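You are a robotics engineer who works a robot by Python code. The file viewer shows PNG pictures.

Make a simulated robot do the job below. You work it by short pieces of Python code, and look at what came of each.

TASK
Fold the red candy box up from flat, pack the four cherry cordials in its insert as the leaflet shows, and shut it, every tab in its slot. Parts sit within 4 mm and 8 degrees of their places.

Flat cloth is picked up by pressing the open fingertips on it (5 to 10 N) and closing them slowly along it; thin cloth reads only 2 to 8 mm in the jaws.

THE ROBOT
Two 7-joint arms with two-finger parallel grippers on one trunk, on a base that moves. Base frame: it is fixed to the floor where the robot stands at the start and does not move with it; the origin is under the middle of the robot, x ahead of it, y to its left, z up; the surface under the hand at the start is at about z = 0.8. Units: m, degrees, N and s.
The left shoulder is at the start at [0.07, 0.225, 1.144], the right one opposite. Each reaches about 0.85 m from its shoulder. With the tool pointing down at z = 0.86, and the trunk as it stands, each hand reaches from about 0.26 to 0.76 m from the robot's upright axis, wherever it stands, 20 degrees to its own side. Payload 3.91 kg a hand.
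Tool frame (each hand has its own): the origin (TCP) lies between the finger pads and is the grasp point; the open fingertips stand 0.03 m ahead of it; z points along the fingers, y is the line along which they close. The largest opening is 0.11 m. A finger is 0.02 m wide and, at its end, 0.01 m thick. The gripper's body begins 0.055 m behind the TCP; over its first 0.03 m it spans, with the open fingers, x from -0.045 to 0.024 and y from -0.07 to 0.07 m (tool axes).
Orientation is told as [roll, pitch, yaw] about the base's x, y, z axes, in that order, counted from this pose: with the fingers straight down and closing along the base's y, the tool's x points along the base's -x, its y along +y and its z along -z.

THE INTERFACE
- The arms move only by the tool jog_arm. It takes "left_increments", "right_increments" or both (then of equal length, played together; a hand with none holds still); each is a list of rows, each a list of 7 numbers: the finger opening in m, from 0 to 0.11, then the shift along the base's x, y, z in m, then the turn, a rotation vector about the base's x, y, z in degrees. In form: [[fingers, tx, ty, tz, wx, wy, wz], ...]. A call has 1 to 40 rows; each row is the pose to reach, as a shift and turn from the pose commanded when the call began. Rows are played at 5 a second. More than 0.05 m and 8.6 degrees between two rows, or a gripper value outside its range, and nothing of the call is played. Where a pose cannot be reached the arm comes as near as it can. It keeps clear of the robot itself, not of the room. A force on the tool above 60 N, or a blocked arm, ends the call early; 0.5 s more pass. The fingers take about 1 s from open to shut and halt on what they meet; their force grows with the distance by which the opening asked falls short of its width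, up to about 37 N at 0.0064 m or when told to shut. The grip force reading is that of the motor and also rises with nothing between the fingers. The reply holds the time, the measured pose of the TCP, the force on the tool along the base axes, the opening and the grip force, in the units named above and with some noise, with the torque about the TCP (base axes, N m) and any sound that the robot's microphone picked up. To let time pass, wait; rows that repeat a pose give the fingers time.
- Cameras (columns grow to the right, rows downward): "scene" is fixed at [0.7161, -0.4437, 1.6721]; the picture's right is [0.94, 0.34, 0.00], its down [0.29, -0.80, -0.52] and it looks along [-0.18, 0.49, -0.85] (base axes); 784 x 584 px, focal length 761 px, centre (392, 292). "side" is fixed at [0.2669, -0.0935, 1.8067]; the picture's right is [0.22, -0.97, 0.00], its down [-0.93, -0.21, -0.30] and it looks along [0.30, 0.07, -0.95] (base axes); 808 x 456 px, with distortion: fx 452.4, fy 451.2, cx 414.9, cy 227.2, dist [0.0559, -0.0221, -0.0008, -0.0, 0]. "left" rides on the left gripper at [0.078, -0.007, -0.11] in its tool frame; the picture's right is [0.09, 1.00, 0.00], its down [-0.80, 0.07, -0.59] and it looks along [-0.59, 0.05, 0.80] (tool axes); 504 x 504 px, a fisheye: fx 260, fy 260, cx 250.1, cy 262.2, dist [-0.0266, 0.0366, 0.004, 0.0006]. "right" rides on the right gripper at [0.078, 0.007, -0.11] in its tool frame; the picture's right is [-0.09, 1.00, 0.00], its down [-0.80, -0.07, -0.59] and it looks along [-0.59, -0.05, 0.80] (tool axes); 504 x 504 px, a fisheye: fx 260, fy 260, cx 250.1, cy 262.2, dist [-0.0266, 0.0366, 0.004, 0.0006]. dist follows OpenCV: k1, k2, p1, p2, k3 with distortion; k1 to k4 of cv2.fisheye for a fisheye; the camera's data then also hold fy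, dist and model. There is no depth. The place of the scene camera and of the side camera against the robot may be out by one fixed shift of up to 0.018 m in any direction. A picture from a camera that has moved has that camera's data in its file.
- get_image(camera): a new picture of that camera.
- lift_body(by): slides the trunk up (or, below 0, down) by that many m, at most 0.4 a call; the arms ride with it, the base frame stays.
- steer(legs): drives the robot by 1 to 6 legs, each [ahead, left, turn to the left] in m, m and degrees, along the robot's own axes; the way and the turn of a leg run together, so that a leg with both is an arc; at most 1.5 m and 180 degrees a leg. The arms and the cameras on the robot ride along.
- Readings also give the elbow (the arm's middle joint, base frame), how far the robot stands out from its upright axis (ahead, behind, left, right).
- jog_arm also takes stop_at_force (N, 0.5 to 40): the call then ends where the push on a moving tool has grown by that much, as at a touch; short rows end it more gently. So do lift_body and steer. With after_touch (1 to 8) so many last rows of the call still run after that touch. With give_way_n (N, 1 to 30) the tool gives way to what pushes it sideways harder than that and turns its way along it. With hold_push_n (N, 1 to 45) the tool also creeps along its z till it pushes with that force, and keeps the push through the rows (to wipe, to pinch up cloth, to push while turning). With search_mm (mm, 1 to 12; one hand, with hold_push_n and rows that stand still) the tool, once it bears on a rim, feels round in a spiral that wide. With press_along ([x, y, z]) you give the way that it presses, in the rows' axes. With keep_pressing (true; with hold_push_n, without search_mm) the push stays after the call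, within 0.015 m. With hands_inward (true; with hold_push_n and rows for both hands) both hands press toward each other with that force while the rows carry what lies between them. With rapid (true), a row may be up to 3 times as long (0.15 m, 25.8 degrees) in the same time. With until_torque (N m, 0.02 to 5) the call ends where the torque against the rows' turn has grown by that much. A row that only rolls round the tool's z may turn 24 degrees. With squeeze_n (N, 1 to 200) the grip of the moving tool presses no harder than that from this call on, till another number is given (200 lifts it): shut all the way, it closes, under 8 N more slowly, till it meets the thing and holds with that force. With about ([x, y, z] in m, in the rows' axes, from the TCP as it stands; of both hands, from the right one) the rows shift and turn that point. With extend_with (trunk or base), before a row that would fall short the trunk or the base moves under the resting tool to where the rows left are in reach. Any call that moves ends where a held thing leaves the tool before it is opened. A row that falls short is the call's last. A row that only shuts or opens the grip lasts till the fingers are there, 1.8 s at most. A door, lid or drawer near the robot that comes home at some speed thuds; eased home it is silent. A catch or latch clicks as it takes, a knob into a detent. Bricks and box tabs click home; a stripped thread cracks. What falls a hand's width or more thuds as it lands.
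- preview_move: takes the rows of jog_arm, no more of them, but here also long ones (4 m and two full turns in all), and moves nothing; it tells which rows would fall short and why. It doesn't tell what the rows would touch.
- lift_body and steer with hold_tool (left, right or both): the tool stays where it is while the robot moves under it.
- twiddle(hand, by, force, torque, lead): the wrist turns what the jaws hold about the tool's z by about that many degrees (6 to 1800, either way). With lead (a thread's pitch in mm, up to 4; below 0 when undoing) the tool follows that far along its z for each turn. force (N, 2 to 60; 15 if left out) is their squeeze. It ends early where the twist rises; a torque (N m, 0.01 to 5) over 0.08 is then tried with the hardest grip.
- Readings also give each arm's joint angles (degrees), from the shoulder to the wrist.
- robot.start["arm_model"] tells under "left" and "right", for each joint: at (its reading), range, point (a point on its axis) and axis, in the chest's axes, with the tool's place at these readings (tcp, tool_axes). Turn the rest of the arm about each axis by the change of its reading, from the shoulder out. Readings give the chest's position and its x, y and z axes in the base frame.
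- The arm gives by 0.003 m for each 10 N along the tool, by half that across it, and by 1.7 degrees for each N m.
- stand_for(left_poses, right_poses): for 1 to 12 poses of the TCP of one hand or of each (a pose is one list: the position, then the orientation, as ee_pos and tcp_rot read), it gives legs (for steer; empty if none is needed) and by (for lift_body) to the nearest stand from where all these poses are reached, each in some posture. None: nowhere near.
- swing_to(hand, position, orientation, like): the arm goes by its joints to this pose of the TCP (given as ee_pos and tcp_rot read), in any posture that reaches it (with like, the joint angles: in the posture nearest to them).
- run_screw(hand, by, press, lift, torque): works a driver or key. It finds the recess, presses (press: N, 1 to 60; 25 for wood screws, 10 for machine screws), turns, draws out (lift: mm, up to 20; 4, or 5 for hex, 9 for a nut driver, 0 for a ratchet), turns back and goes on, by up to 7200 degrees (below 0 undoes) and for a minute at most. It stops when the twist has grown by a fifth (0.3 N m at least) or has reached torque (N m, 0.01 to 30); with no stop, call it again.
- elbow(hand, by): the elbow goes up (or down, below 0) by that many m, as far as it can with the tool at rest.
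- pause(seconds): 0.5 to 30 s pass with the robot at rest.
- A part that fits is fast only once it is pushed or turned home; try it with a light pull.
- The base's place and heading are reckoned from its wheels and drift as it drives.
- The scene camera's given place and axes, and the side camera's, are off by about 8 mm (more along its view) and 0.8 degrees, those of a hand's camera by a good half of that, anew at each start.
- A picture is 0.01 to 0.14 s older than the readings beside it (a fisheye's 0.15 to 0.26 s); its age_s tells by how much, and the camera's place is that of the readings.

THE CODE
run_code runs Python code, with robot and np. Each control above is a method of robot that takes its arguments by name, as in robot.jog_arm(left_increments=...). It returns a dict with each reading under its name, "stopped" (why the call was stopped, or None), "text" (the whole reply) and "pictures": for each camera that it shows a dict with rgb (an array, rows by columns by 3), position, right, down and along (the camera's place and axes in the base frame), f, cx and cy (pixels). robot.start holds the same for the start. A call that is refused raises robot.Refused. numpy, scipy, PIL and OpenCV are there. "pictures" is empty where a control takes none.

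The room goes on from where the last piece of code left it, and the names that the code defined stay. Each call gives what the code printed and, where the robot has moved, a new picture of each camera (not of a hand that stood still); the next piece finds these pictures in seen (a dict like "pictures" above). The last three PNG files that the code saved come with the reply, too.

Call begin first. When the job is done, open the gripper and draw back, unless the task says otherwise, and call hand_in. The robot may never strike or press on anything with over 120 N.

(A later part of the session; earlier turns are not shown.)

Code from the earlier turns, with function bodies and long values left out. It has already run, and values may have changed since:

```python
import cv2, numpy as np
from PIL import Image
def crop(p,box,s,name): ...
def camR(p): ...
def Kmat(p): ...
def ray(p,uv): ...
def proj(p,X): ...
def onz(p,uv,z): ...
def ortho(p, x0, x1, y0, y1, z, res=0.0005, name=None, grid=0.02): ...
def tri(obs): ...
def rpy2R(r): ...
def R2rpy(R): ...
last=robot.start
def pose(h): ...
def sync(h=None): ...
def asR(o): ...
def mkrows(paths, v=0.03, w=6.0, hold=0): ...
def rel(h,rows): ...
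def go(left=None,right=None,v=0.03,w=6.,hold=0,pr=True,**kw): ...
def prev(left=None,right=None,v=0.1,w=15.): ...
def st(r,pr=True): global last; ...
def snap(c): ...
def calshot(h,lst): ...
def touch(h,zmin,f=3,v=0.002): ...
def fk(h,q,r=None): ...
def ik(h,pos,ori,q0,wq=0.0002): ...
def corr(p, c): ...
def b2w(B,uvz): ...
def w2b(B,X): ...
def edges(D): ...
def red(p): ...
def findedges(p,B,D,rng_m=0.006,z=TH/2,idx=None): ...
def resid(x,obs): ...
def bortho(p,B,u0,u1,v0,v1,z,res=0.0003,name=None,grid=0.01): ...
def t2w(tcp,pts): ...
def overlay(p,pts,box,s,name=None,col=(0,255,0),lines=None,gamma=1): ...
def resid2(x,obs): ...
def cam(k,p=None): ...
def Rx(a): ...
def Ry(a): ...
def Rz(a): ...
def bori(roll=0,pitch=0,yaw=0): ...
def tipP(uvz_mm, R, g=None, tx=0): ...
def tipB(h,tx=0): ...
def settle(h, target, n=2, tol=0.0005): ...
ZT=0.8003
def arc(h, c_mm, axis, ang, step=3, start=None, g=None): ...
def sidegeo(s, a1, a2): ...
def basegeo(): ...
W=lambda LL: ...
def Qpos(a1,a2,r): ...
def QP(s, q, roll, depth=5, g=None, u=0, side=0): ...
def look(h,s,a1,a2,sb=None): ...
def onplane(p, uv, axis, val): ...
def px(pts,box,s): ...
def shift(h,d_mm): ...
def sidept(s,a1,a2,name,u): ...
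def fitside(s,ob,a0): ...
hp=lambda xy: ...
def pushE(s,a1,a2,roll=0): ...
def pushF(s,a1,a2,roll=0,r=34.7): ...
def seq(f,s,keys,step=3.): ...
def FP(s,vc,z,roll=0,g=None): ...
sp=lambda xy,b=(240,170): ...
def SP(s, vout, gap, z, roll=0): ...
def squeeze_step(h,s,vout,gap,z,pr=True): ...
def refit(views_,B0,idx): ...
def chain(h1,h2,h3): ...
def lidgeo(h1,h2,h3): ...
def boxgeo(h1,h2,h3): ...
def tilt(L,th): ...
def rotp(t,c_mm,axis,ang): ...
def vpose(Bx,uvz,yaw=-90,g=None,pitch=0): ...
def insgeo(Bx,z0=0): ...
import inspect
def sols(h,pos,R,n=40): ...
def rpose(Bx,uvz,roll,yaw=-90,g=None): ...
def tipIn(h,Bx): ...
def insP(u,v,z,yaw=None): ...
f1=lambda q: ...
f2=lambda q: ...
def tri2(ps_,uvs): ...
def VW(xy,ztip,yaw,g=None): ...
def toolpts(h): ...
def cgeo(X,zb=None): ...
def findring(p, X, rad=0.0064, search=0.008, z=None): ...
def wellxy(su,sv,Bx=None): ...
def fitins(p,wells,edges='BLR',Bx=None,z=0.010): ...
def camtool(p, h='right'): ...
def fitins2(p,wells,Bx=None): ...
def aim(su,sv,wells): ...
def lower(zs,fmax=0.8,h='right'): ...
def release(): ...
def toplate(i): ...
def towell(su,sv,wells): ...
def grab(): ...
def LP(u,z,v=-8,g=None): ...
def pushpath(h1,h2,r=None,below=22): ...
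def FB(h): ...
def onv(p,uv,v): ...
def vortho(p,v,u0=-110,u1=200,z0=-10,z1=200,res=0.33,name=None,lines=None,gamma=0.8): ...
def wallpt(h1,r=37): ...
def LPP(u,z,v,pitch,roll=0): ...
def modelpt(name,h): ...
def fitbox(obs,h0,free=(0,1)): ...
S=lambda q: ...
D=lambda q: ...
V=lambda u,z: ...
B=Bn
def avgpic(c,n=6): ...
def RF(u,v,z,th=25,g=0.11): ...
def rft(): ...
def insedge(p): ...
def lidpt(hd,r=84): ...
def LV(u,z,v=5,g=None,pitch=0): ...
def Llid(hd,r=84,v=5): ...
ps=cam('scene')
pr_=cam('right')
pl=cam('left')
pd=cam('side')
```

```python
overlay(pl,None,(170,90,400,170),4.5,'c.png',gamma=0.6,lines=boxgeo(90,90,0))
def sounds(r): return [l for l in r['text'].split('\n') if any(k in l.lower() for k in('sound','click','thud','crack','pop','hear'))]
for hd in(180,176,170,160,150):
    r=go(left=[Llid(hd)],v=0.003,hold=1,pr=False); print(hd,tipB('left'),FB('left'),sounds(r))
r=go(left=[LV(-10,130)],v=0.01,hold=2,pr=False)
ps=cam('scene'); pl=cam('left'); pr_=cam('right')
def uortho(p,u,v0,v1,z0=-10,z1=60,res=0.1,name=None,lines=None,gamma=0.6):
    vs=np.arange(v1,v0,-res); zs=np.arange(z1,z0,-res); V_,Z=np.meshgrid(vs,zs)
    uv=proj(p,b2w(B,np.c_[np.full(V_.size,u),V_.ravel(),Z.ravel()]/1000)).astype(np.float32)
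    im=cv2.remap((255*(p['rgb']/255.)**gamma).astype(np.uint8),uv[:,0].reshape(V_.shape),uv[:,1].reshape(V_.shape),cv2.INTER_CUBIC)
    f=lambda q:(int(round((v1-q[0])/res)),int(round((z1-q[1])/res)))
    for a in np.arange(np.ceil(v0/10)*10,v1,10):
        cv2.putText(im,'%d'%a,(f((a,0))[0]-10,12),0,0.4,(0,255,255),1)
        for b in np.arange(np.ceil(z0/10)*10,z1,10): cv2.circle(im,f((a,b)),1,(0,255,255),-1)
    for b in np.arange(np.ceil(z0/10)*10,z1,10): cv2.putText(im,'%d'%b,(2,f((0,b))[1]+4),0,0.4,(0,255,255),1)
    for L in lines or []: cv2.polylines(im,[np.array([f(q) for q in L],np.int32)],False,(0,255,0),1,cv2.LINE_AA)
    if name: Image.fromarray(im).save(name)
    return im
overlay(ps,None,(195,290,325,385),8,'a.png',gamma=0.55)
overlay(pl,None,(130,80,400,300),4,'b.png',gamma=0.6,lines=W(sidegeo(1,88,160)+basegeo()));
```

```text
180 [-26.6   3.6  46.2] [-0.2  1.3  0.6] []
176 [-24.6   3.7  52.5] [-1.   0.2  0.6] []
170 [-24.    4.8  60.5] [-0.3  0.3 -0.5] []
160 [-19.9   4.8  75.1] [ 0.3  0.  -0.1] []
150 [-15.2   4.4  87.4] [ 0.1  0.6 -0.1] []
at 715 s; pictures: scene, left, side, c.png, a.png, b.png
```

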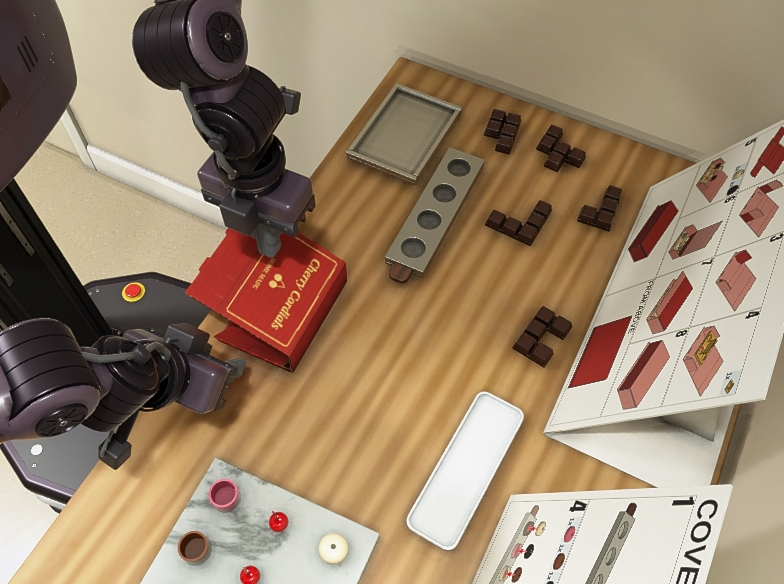

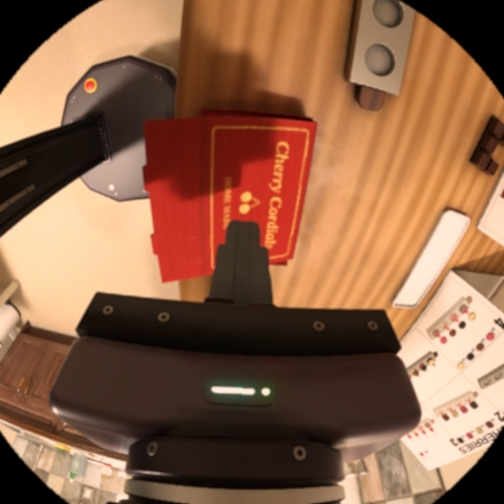

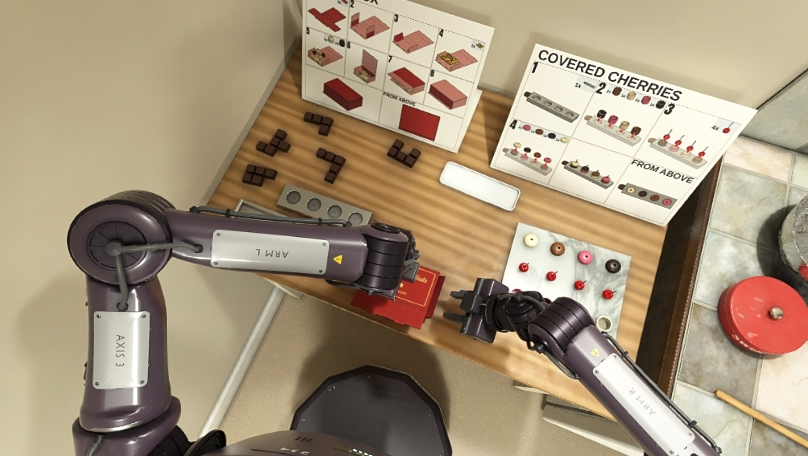

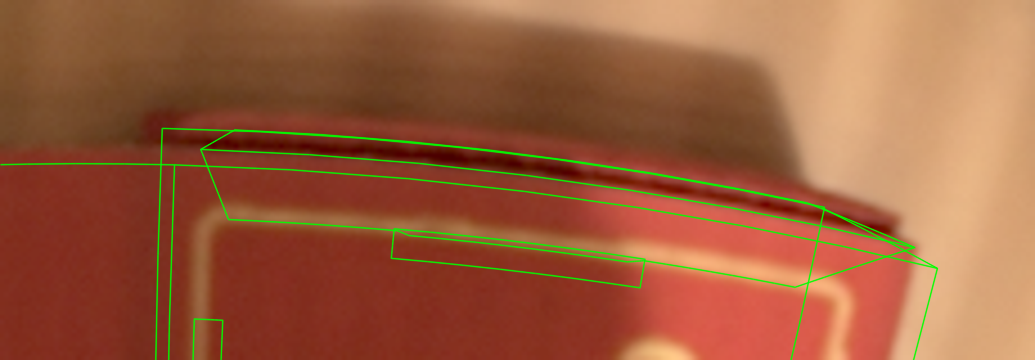

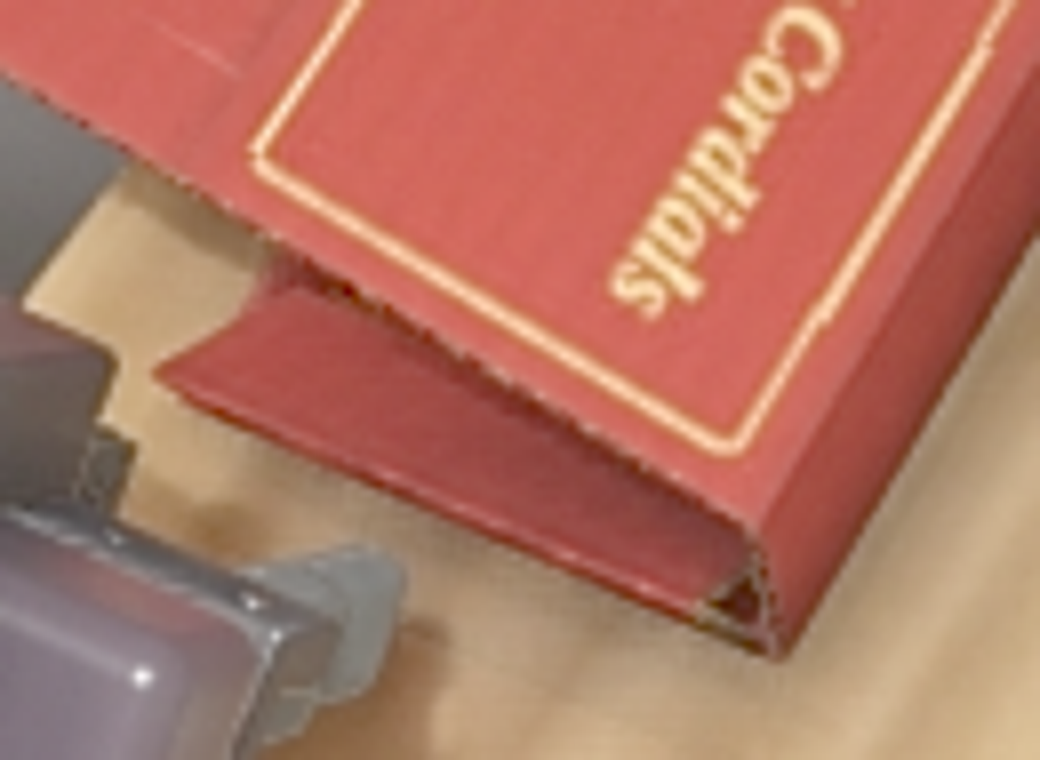

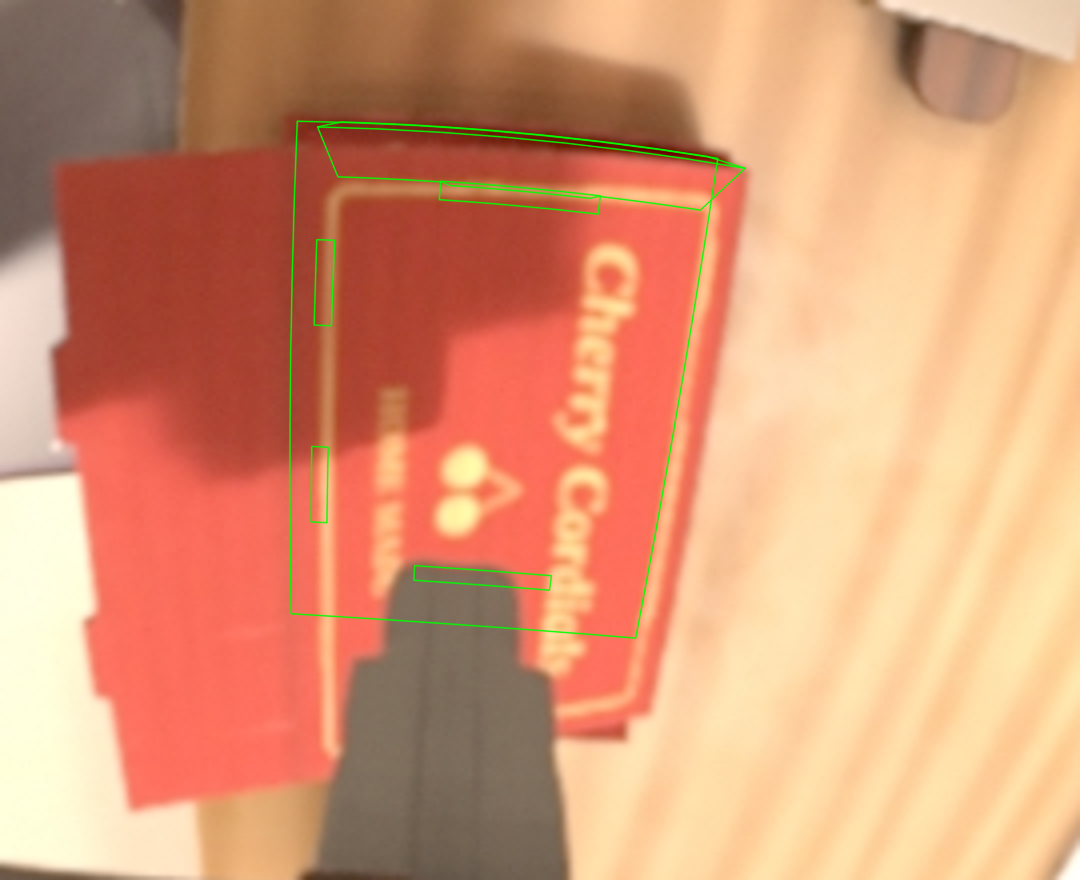

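```python
A_=lambda q:px(q,(195,290),8)
def onu(p,uv,u):
    o=w2b(B,p['position'])[0]; d=Rz(-B[2])@ray(p,uv)[0]; t=(u/1000-o[0])/d[0]; return (o+t*d)[[1,2]]*1000
ps=avgpic('scene',3)
overlay(ps,None,(205,310,305,380),10,'a.png',gamma=0.5,lines=W(sidegeo(-1,73,140)+basegeo()))
uortho(ps,46.8,-100,-40,name='b.png',res=0.08)
print(onu(ps,A_((155,372)),-46.8),onu(ps,A_((700,612)),46.8),onu(ps,A_((778,655)),46.8),onu(ps,A_((748,568)),46.8),onu(ps,A_((250,300)),-46.8))
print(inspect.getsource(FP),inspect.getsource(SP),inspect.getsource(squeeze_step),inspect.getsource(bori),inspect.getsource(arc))
```

```text
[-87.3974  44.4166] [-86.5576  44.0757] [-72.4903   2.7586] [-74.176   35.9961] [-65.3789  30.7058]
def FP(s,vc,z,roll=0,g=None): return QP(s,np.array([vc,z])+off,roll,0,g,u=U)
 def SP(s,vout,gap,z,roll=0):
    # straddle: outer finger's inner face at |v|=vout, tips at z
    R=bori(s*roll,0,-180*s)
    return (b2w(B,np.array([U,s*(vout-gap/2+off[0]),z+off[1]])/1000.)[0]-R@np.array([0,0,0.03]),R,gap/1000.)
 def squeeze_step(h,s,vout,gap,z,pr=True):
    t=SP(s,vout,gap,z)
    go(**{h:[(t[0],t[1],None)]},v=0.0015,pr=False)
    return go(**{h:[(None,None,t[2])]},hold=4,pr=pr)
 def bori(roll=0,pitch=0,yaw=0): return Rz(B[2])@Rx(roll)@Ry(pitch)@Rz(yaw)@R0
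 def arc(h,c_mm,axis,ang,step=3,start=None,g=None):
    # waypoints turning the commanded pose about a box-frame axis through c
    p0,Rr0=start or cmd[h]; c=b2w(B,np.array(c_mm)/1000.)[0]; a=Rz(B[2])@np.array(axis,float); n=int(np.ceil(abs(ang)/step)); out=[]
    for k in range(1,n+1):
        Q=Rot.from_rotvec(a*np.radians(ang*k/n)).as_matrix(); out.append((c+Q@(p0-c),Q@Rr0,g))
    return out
at 716 s; pictures: scene, side, a.png, b.png
```

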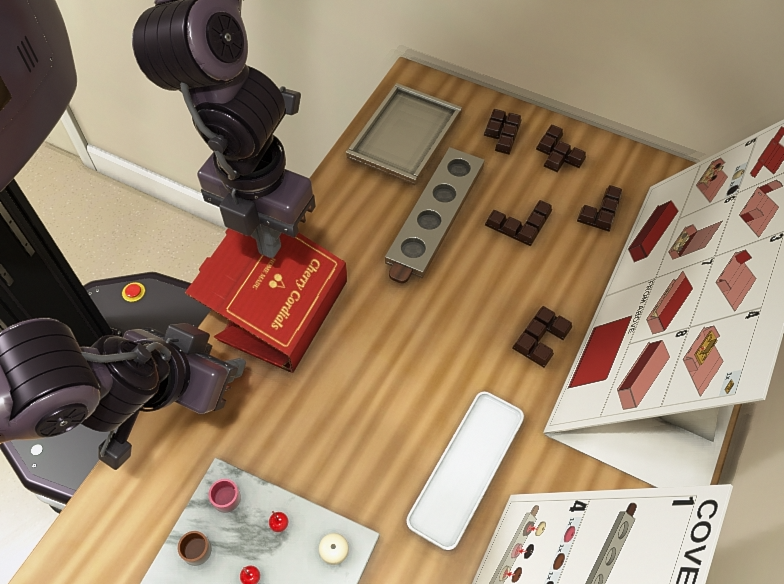

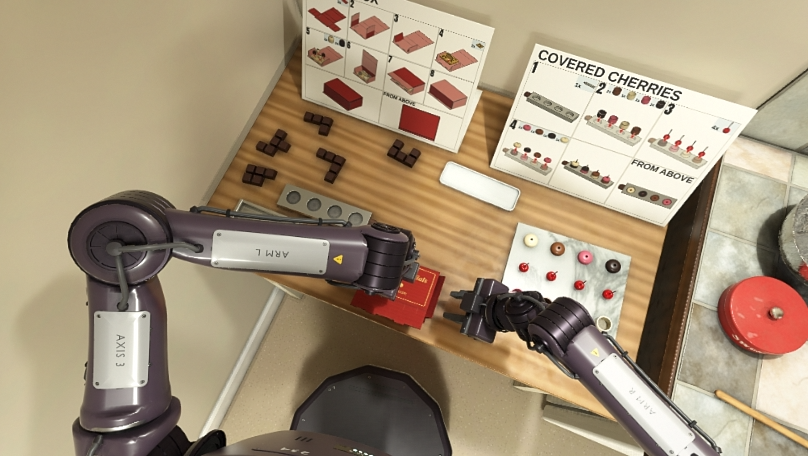

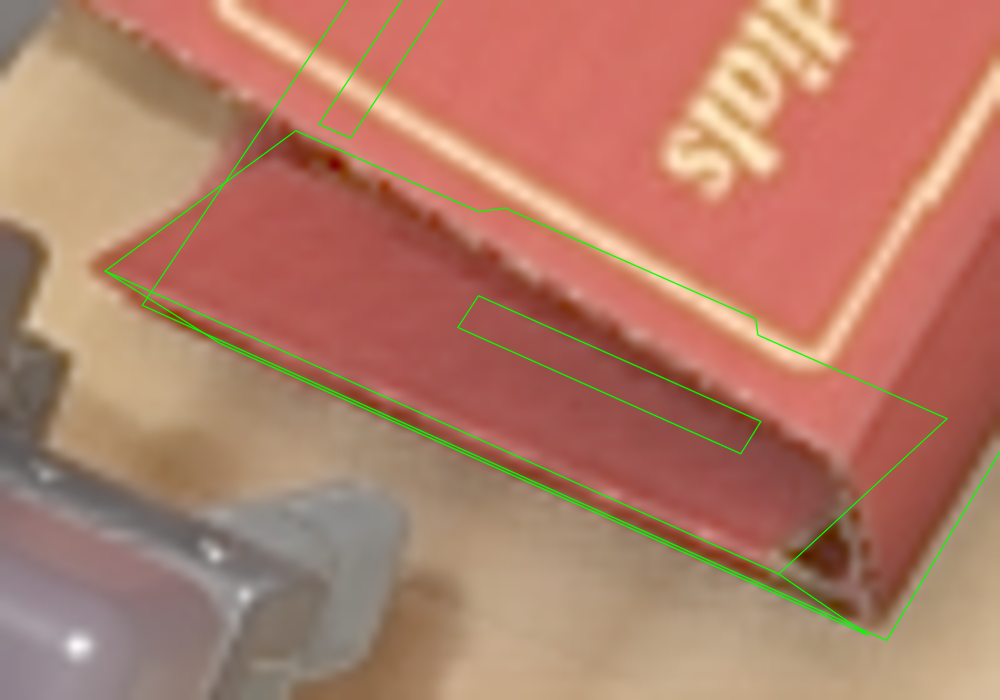

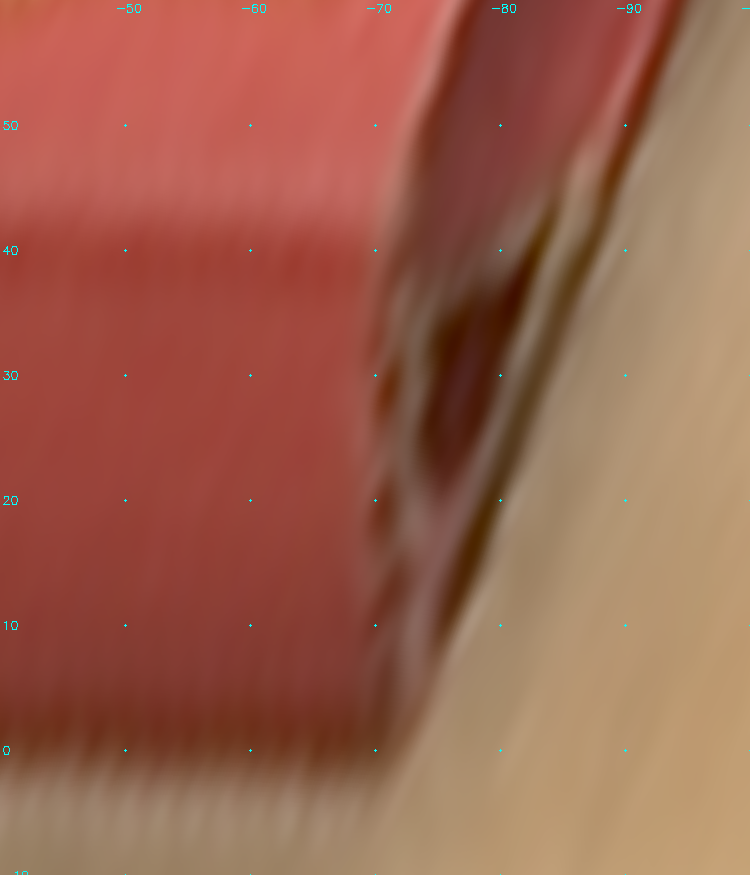

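```python
r=go(left=[LV(40,150,10)],right=[QP(-1,[120,70],-35,0,g=0.11,u=80)],v=0.015,hold=1,pr=False)
r=st(robot.steer(legs=[[-0.08,0,0]])); r=st(robot.pause(seconds=0.5),False); sync(); print(tipB('left'),tipB('right'))
ps=cam('scene'); pl=cam('left'); pr_=cam('right'); pd=cam('side')
G=lambda h: W(sidegeo(1,88,160)+sidegeo(-1,72,143)+basegeo()+lidgeo(*h))
overlay(ps,None,(170,210,370,390),5,'a.png',gamma=0.7,lines=G((90,73,0)))
overlay(pl,None,(130,80,400,300),4,'b.png',gamma=0.7,lines=G((90,73,0)))
overlay(pr_,None,(150,150,380,310),4.5,'c.png',gamma=0.7,lines=G((90,73,0)));
```

```text
L [ 0.3961 -0.0115  0.9799] [ -0.1  -0.3 -96.4] F [ 0.2 -0.7  0.2] T [ 0.06  0.02 -0.01] w 0.0 g 27.1 q [ 123    6 -117   90  -67   33   77] el [0.24 0.24 1.32]
R [ 0.4206 -0.1647  0.895 ] [  0.  -35.1  83.3] F [-0.1  0.3  0.9] T [-0.01  0.    0.04] w 0.1101 g 0.0 q [ 101   58 -113  103  -47   23   58] el [ 0.16 -0.47  1.19]
t 719.8 stopped None []
[-39.5   2.5 150. ] [   2.3 -129.4   70.5]
at 720 s; pictures: scene, right, left, side, a.png, b.png, c.png
```

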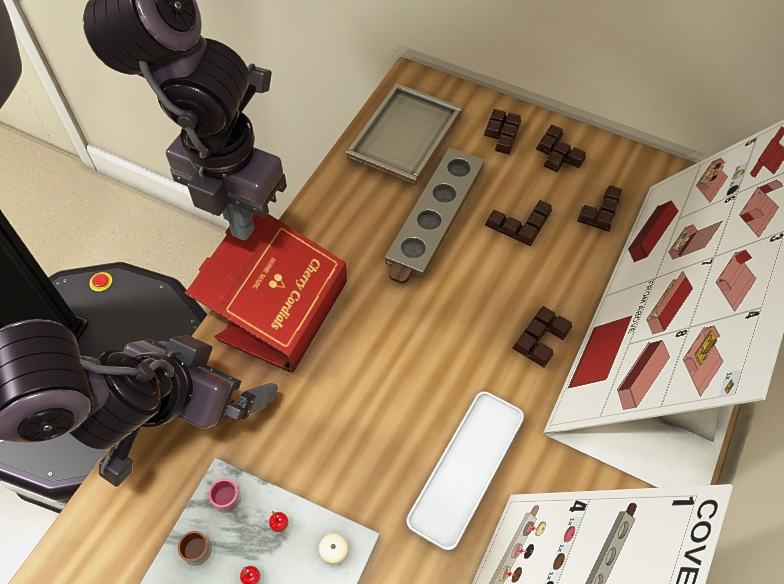

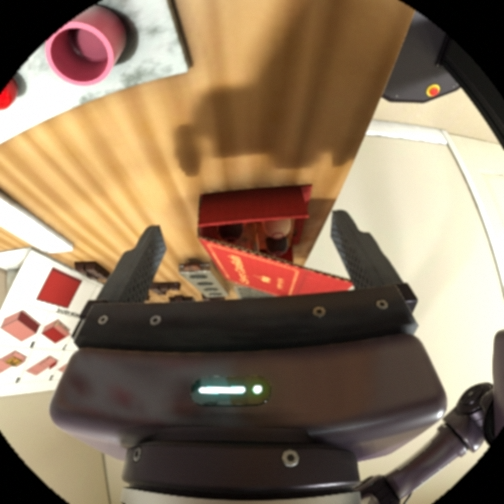

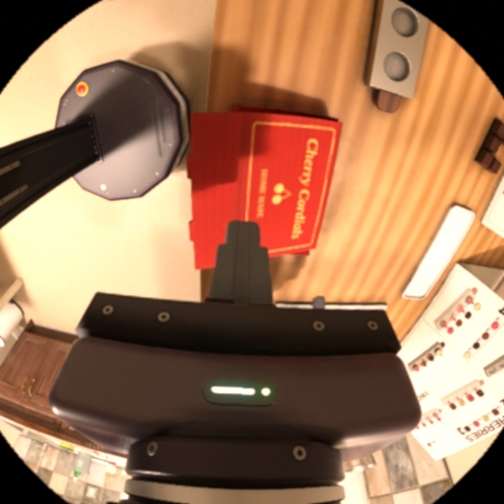

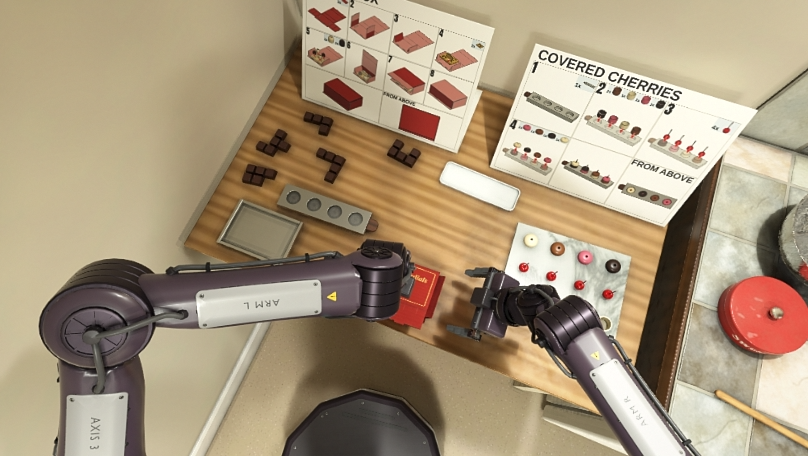

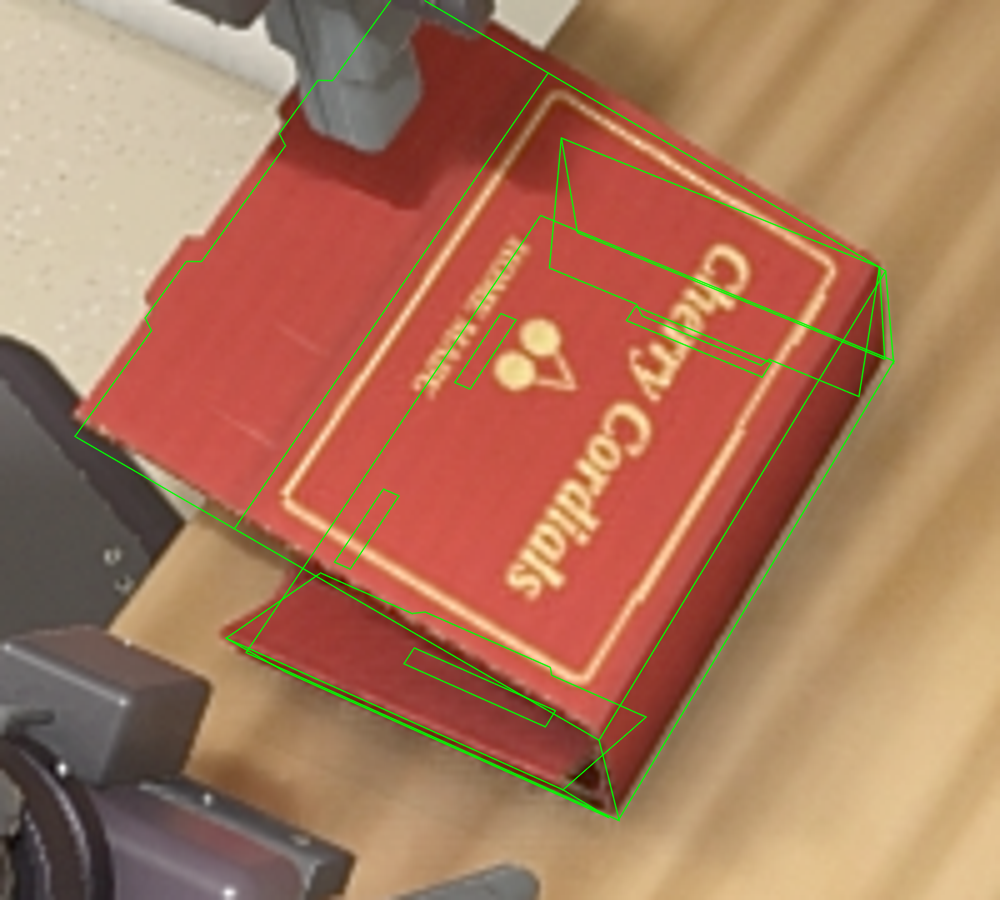

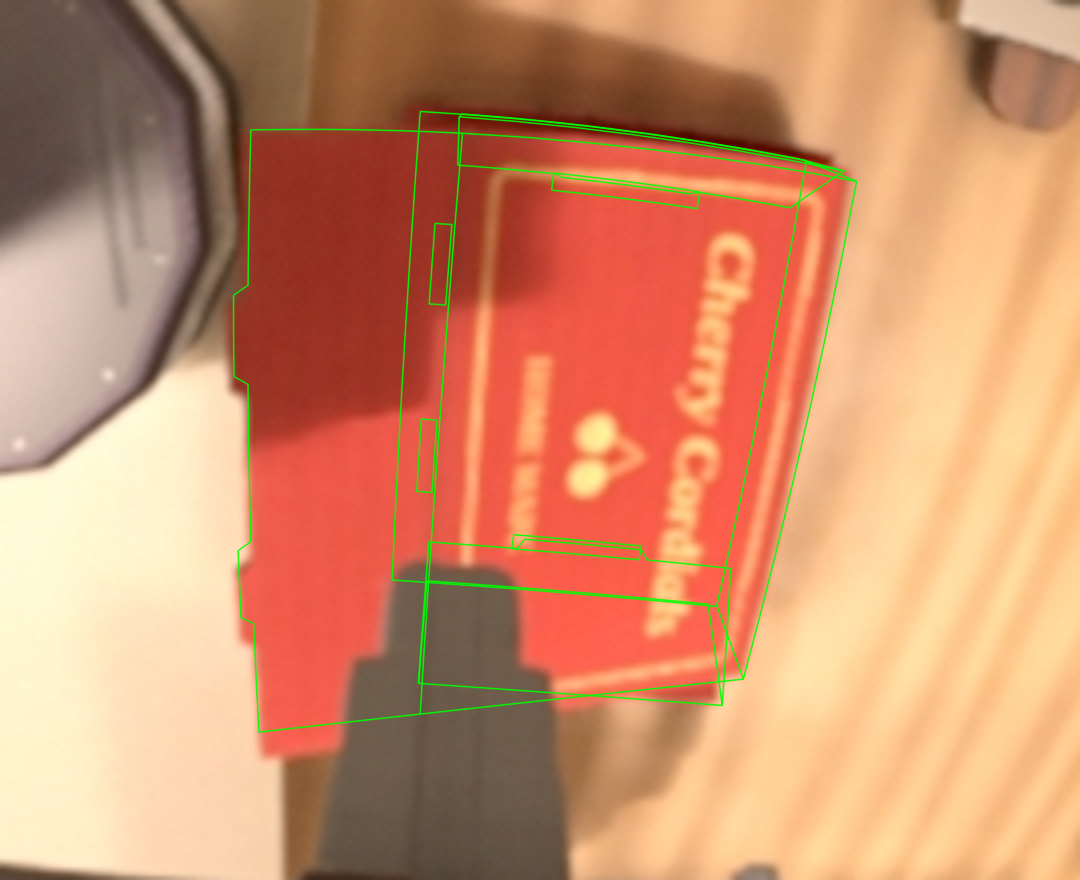

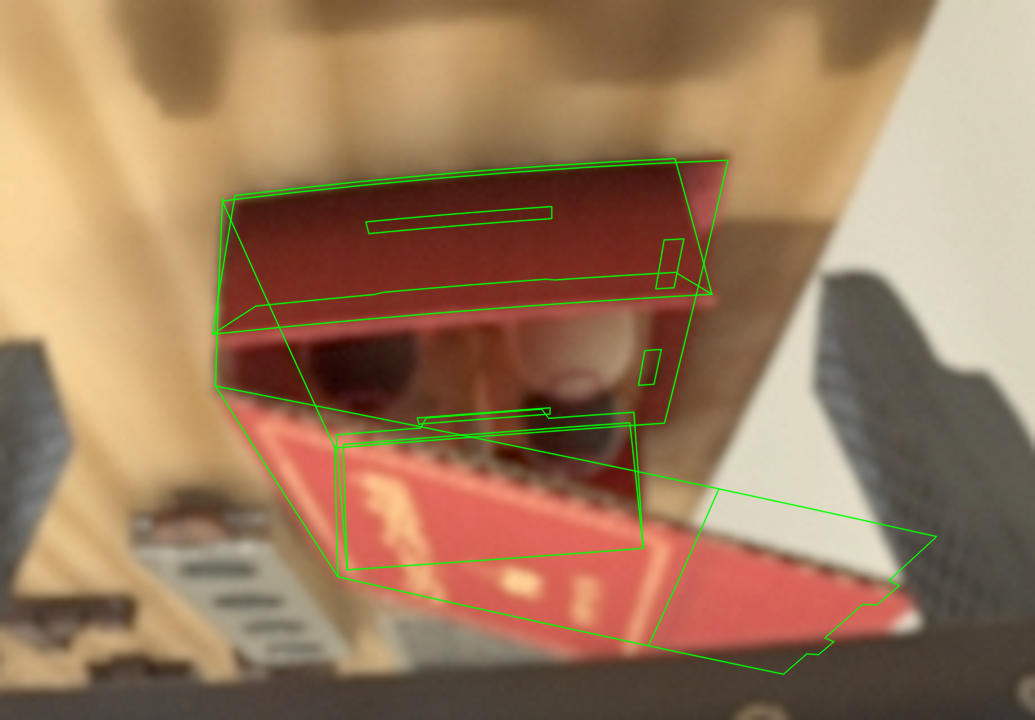

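```python
S=lambda q:px(q,(170,210),5); L_=lambda q:px(q,(130,80),4); R_=lambda q:px(q,(150,150),4.5)
obs=[(ps,'ER',S((73,413))),(ps,'P1R',S((616,814))),(ps,'P2R',S((596,735))),(ps,'P2L',S((877,262))),(ps,'P1L',S((886,355))),
     (pl,'ER',L_((262,757))),(pl,'EL',L_((246,125))),(pl,'FL',L_((408,106))),(pl,'P2L',L_((845,172))),(pl,'P2R',L_((738,677))),
     (pr_,'FR',R_((729,158))),(pr_,'P1R',R_((226,201))),(pr_,'P2R',R_((223,388)))]
Bn,hn=fitbox(obs,(90,68,0)); print(Bn,hn,w2b(B,np.r_[Bn[:2],ZT])*1000); B=Bn
r=go(right=[QP(-1,[105,50],-35,0,g=0.11,u=2),QP(-1,[88,36],-35,0,g=0.11,u=2)],v=0.006,hold=2)
pr_=cam('right'); ps=cam('scene')
overlay(pr_,None,(100,120,400,310),3.4,'c.png',gamma=0.7,lines=G(hn))
overlay(ps,None,(190,290,330,410),7,'a.png',gamma=0.7,lines=G(hn));
```

```text
res [ 0.2 -0.   0.4 -0.2  0.1 -0.7  0.4 -0.   0.4  0.1 -0.4  0.  -0.3  1.3  0.9  0.6  0.6  0.1  0.3 -0.8  0.6  0.2  0.8 -0.   0.3  0.1]
[ 0.433  -0.0171 -6.078 ] [90.3379 67.9102  0.    ] [[-1.7766  1.2898  0.    ]]
L [ 0.3959 -0.0115  0.98  ] [ -0.1  -0.3 -96.4] F [-0.   0.1  0. ] T [-0.01 -0.01 -0.01] w 0.0 g 27.6 q [ 123    6 -116   91  -67   33   77] el [0.24 0.24 1.32]
R [ 0.4245 -0.1217  0.8588] [  0.2 -35.1  83.8] F [0.4 0.2 0.3] T [-0.02  0.05  0.  ] w 0.1101 g 0.1 q [  95   51 -112  101  -42   19   60] el [ 0.19 -0.45  1.17]
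t 722.9 stopped None ["right joints allow a turn about the tool's z of: [120.0, -240.0]"]
at 723 s; pictures: scene, right, side, c.png, a.png
```

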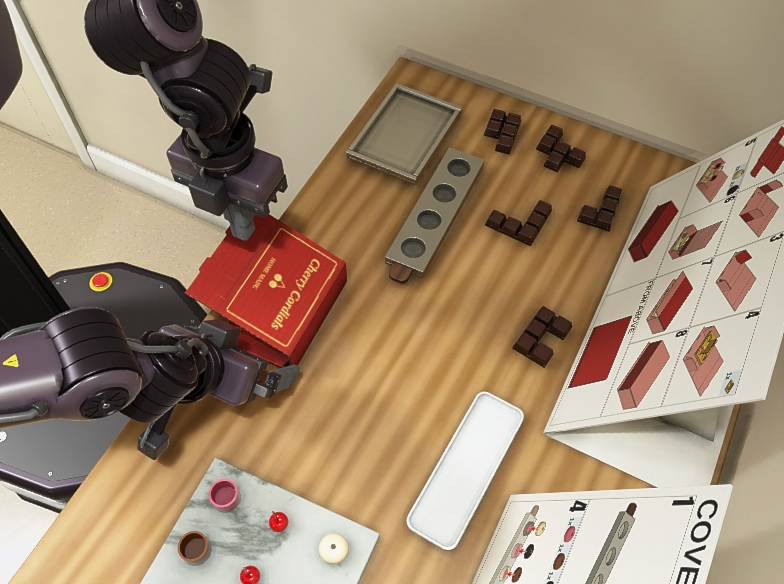

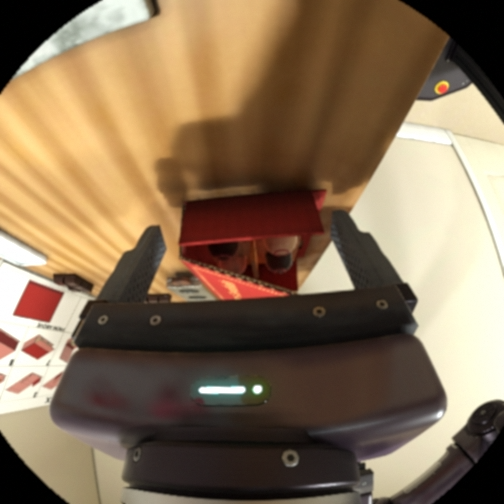

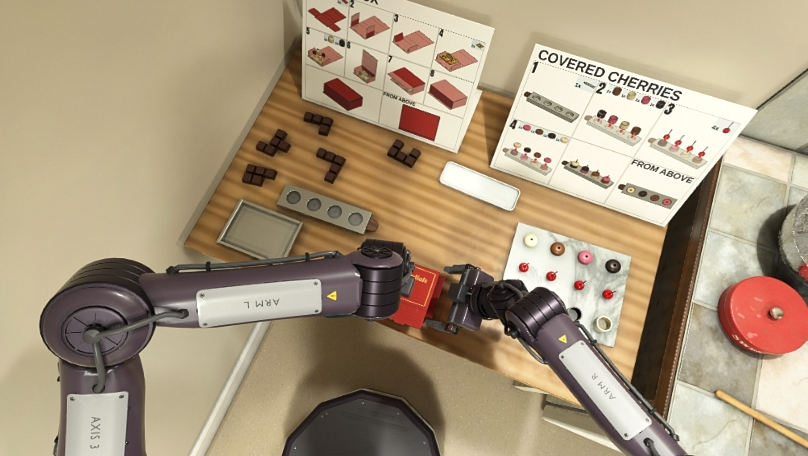

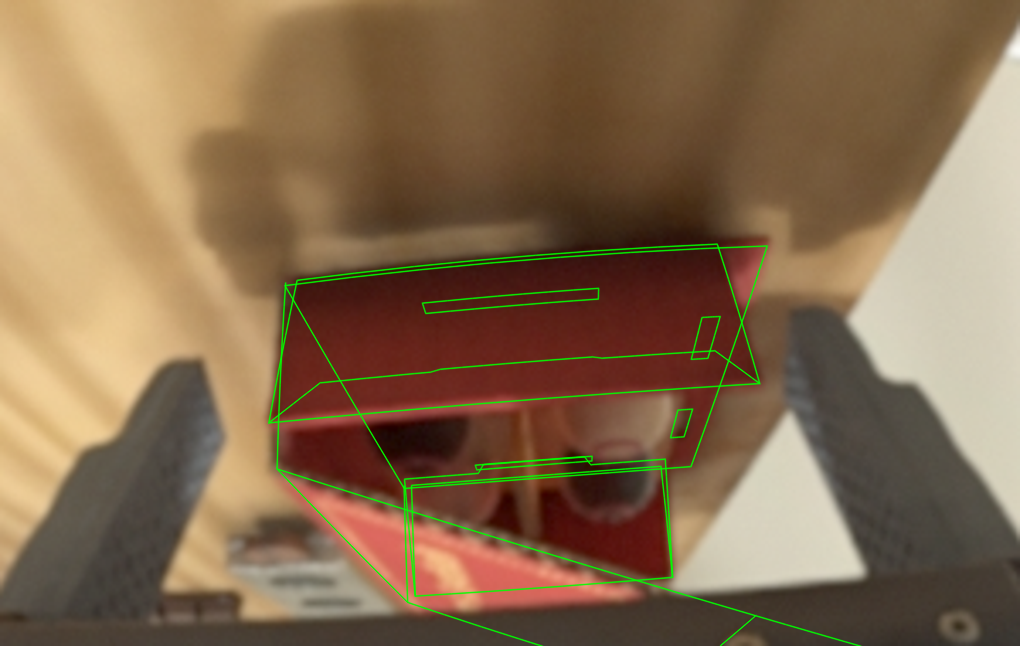

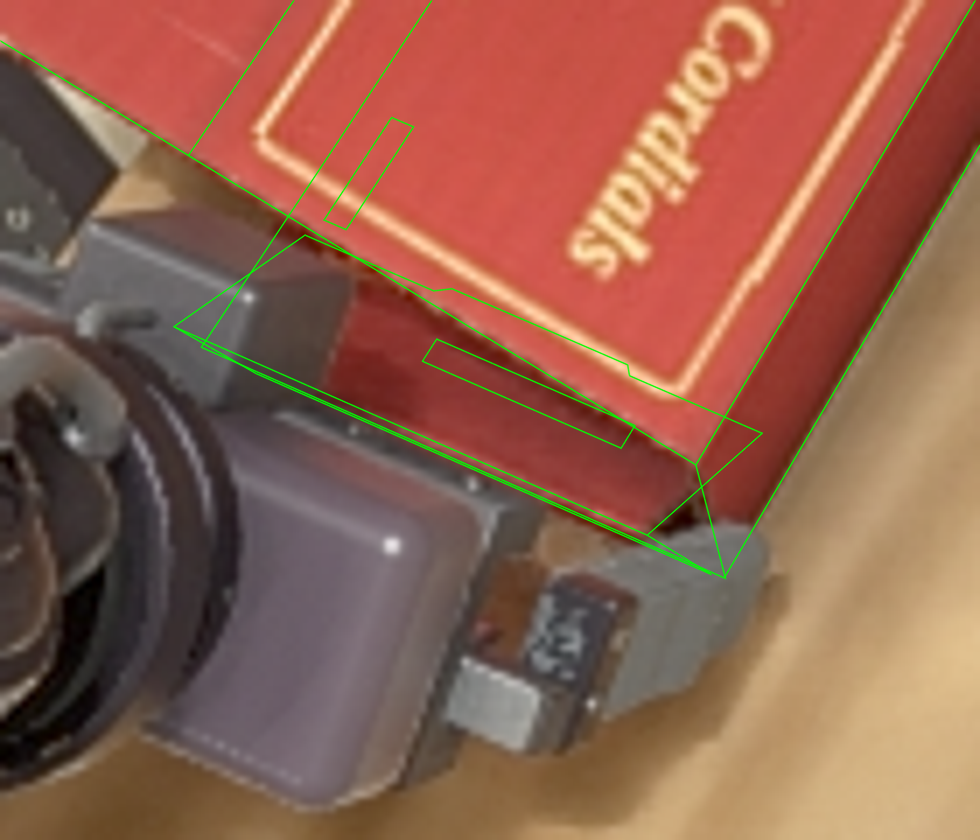

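```python
r=go(right=[QP(-1,[82,32],-42,0,g=0.11,u=1.5),QP(-1,[67,15],-42,0,g=0.11,u=1.5)],v=0.004,w=3,hold=1,pr=False); print(FB('right'))
r=go(right=[(None,None,0.101)],hold=3,squeeze_n=15,pr=False); print(r['right_grip_width'],FB('right'))
r=go(right=[(None,None,0.085)],hold=4,squeeze_n=15,pr=False); print(r['right_grip_width'],r['right_grasp_force'],FB('right'),r['right_torque'],sounds(r))
def Lop(hd,th=30,v=0,back=0,h1=90):
    # rear face of the closed, leaned left fingers on the flap's end (or its inner face near the end)
    P2=chain(h1,0,0)[1]; a=np.radians(hd); d=np.array([np.cos(a),np.sin(a)]); n=np.array([-np.sin(a),np.cos(a)])
    t=np.radians(th); up=np.array([-np.sin(t),np.cos(t)]); rear=np.array([np.cos(t),np.sin(t)])
    if hd>=90+th: tip=P2+142*d+n-12*up-(9.5+back)*rear
    else: tip=P2+130*d+n-(9+back)*rear
    return LV(tip[0],tip[1],v,pitch=-th)
path=[LV(-115,150,0,pitch=-10),Lop(158,back=25),Lop(158,back=6)]
prev(left=path+[Lop(h) for h in(150,135,120,105,90,80)])
r=go(left=path,v=0.012,w=4,hold=2)
pl=cam('left'); ps=cam('scene')
overlay(pl,None,(130,80,430,320),3.6,'b.png',gamma=0.7,lines=G(hn)); overlay(ps,None,(130,200,370,410),4.2,'a.png',gamma=0.7,lines=G(hn));
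```

```text
[ 0.4 -0.2  1.3]
0.101 [ 0.   0.  -0.1]
0.0966 13.7 [-0.3 -0.5  1.3] [-0.03, -0.14, 0.03] []
every row is in reach
L [ 0.3298 -0.0054  0.9075] [ 30.1   0.3 -96. ] F [0.4 0.2 0. ] T [ 0.02  0.   -0.02] w 0.0 g 27.4 q [ 121    4 -118  123  -63  -16  109] el [0.25 0.23 1.31]
R [ 0.426  -0.1044  0.8371] [ -0.5 -41.9  84.5] F [0.1 0.3 2.7] T [ 0.   -0.17  0.  ] w 0.0966 g 13.9 q [  88   51 -111   99  -34   20   57] el [ 0.19 -0.45  1.15]
t 732.1 stopped None ["left joints allow a turn about the tool's z of: [180.0, -70.0]"]
at 732 s; pictures: scene, right, left, side, b.png, a.png
```

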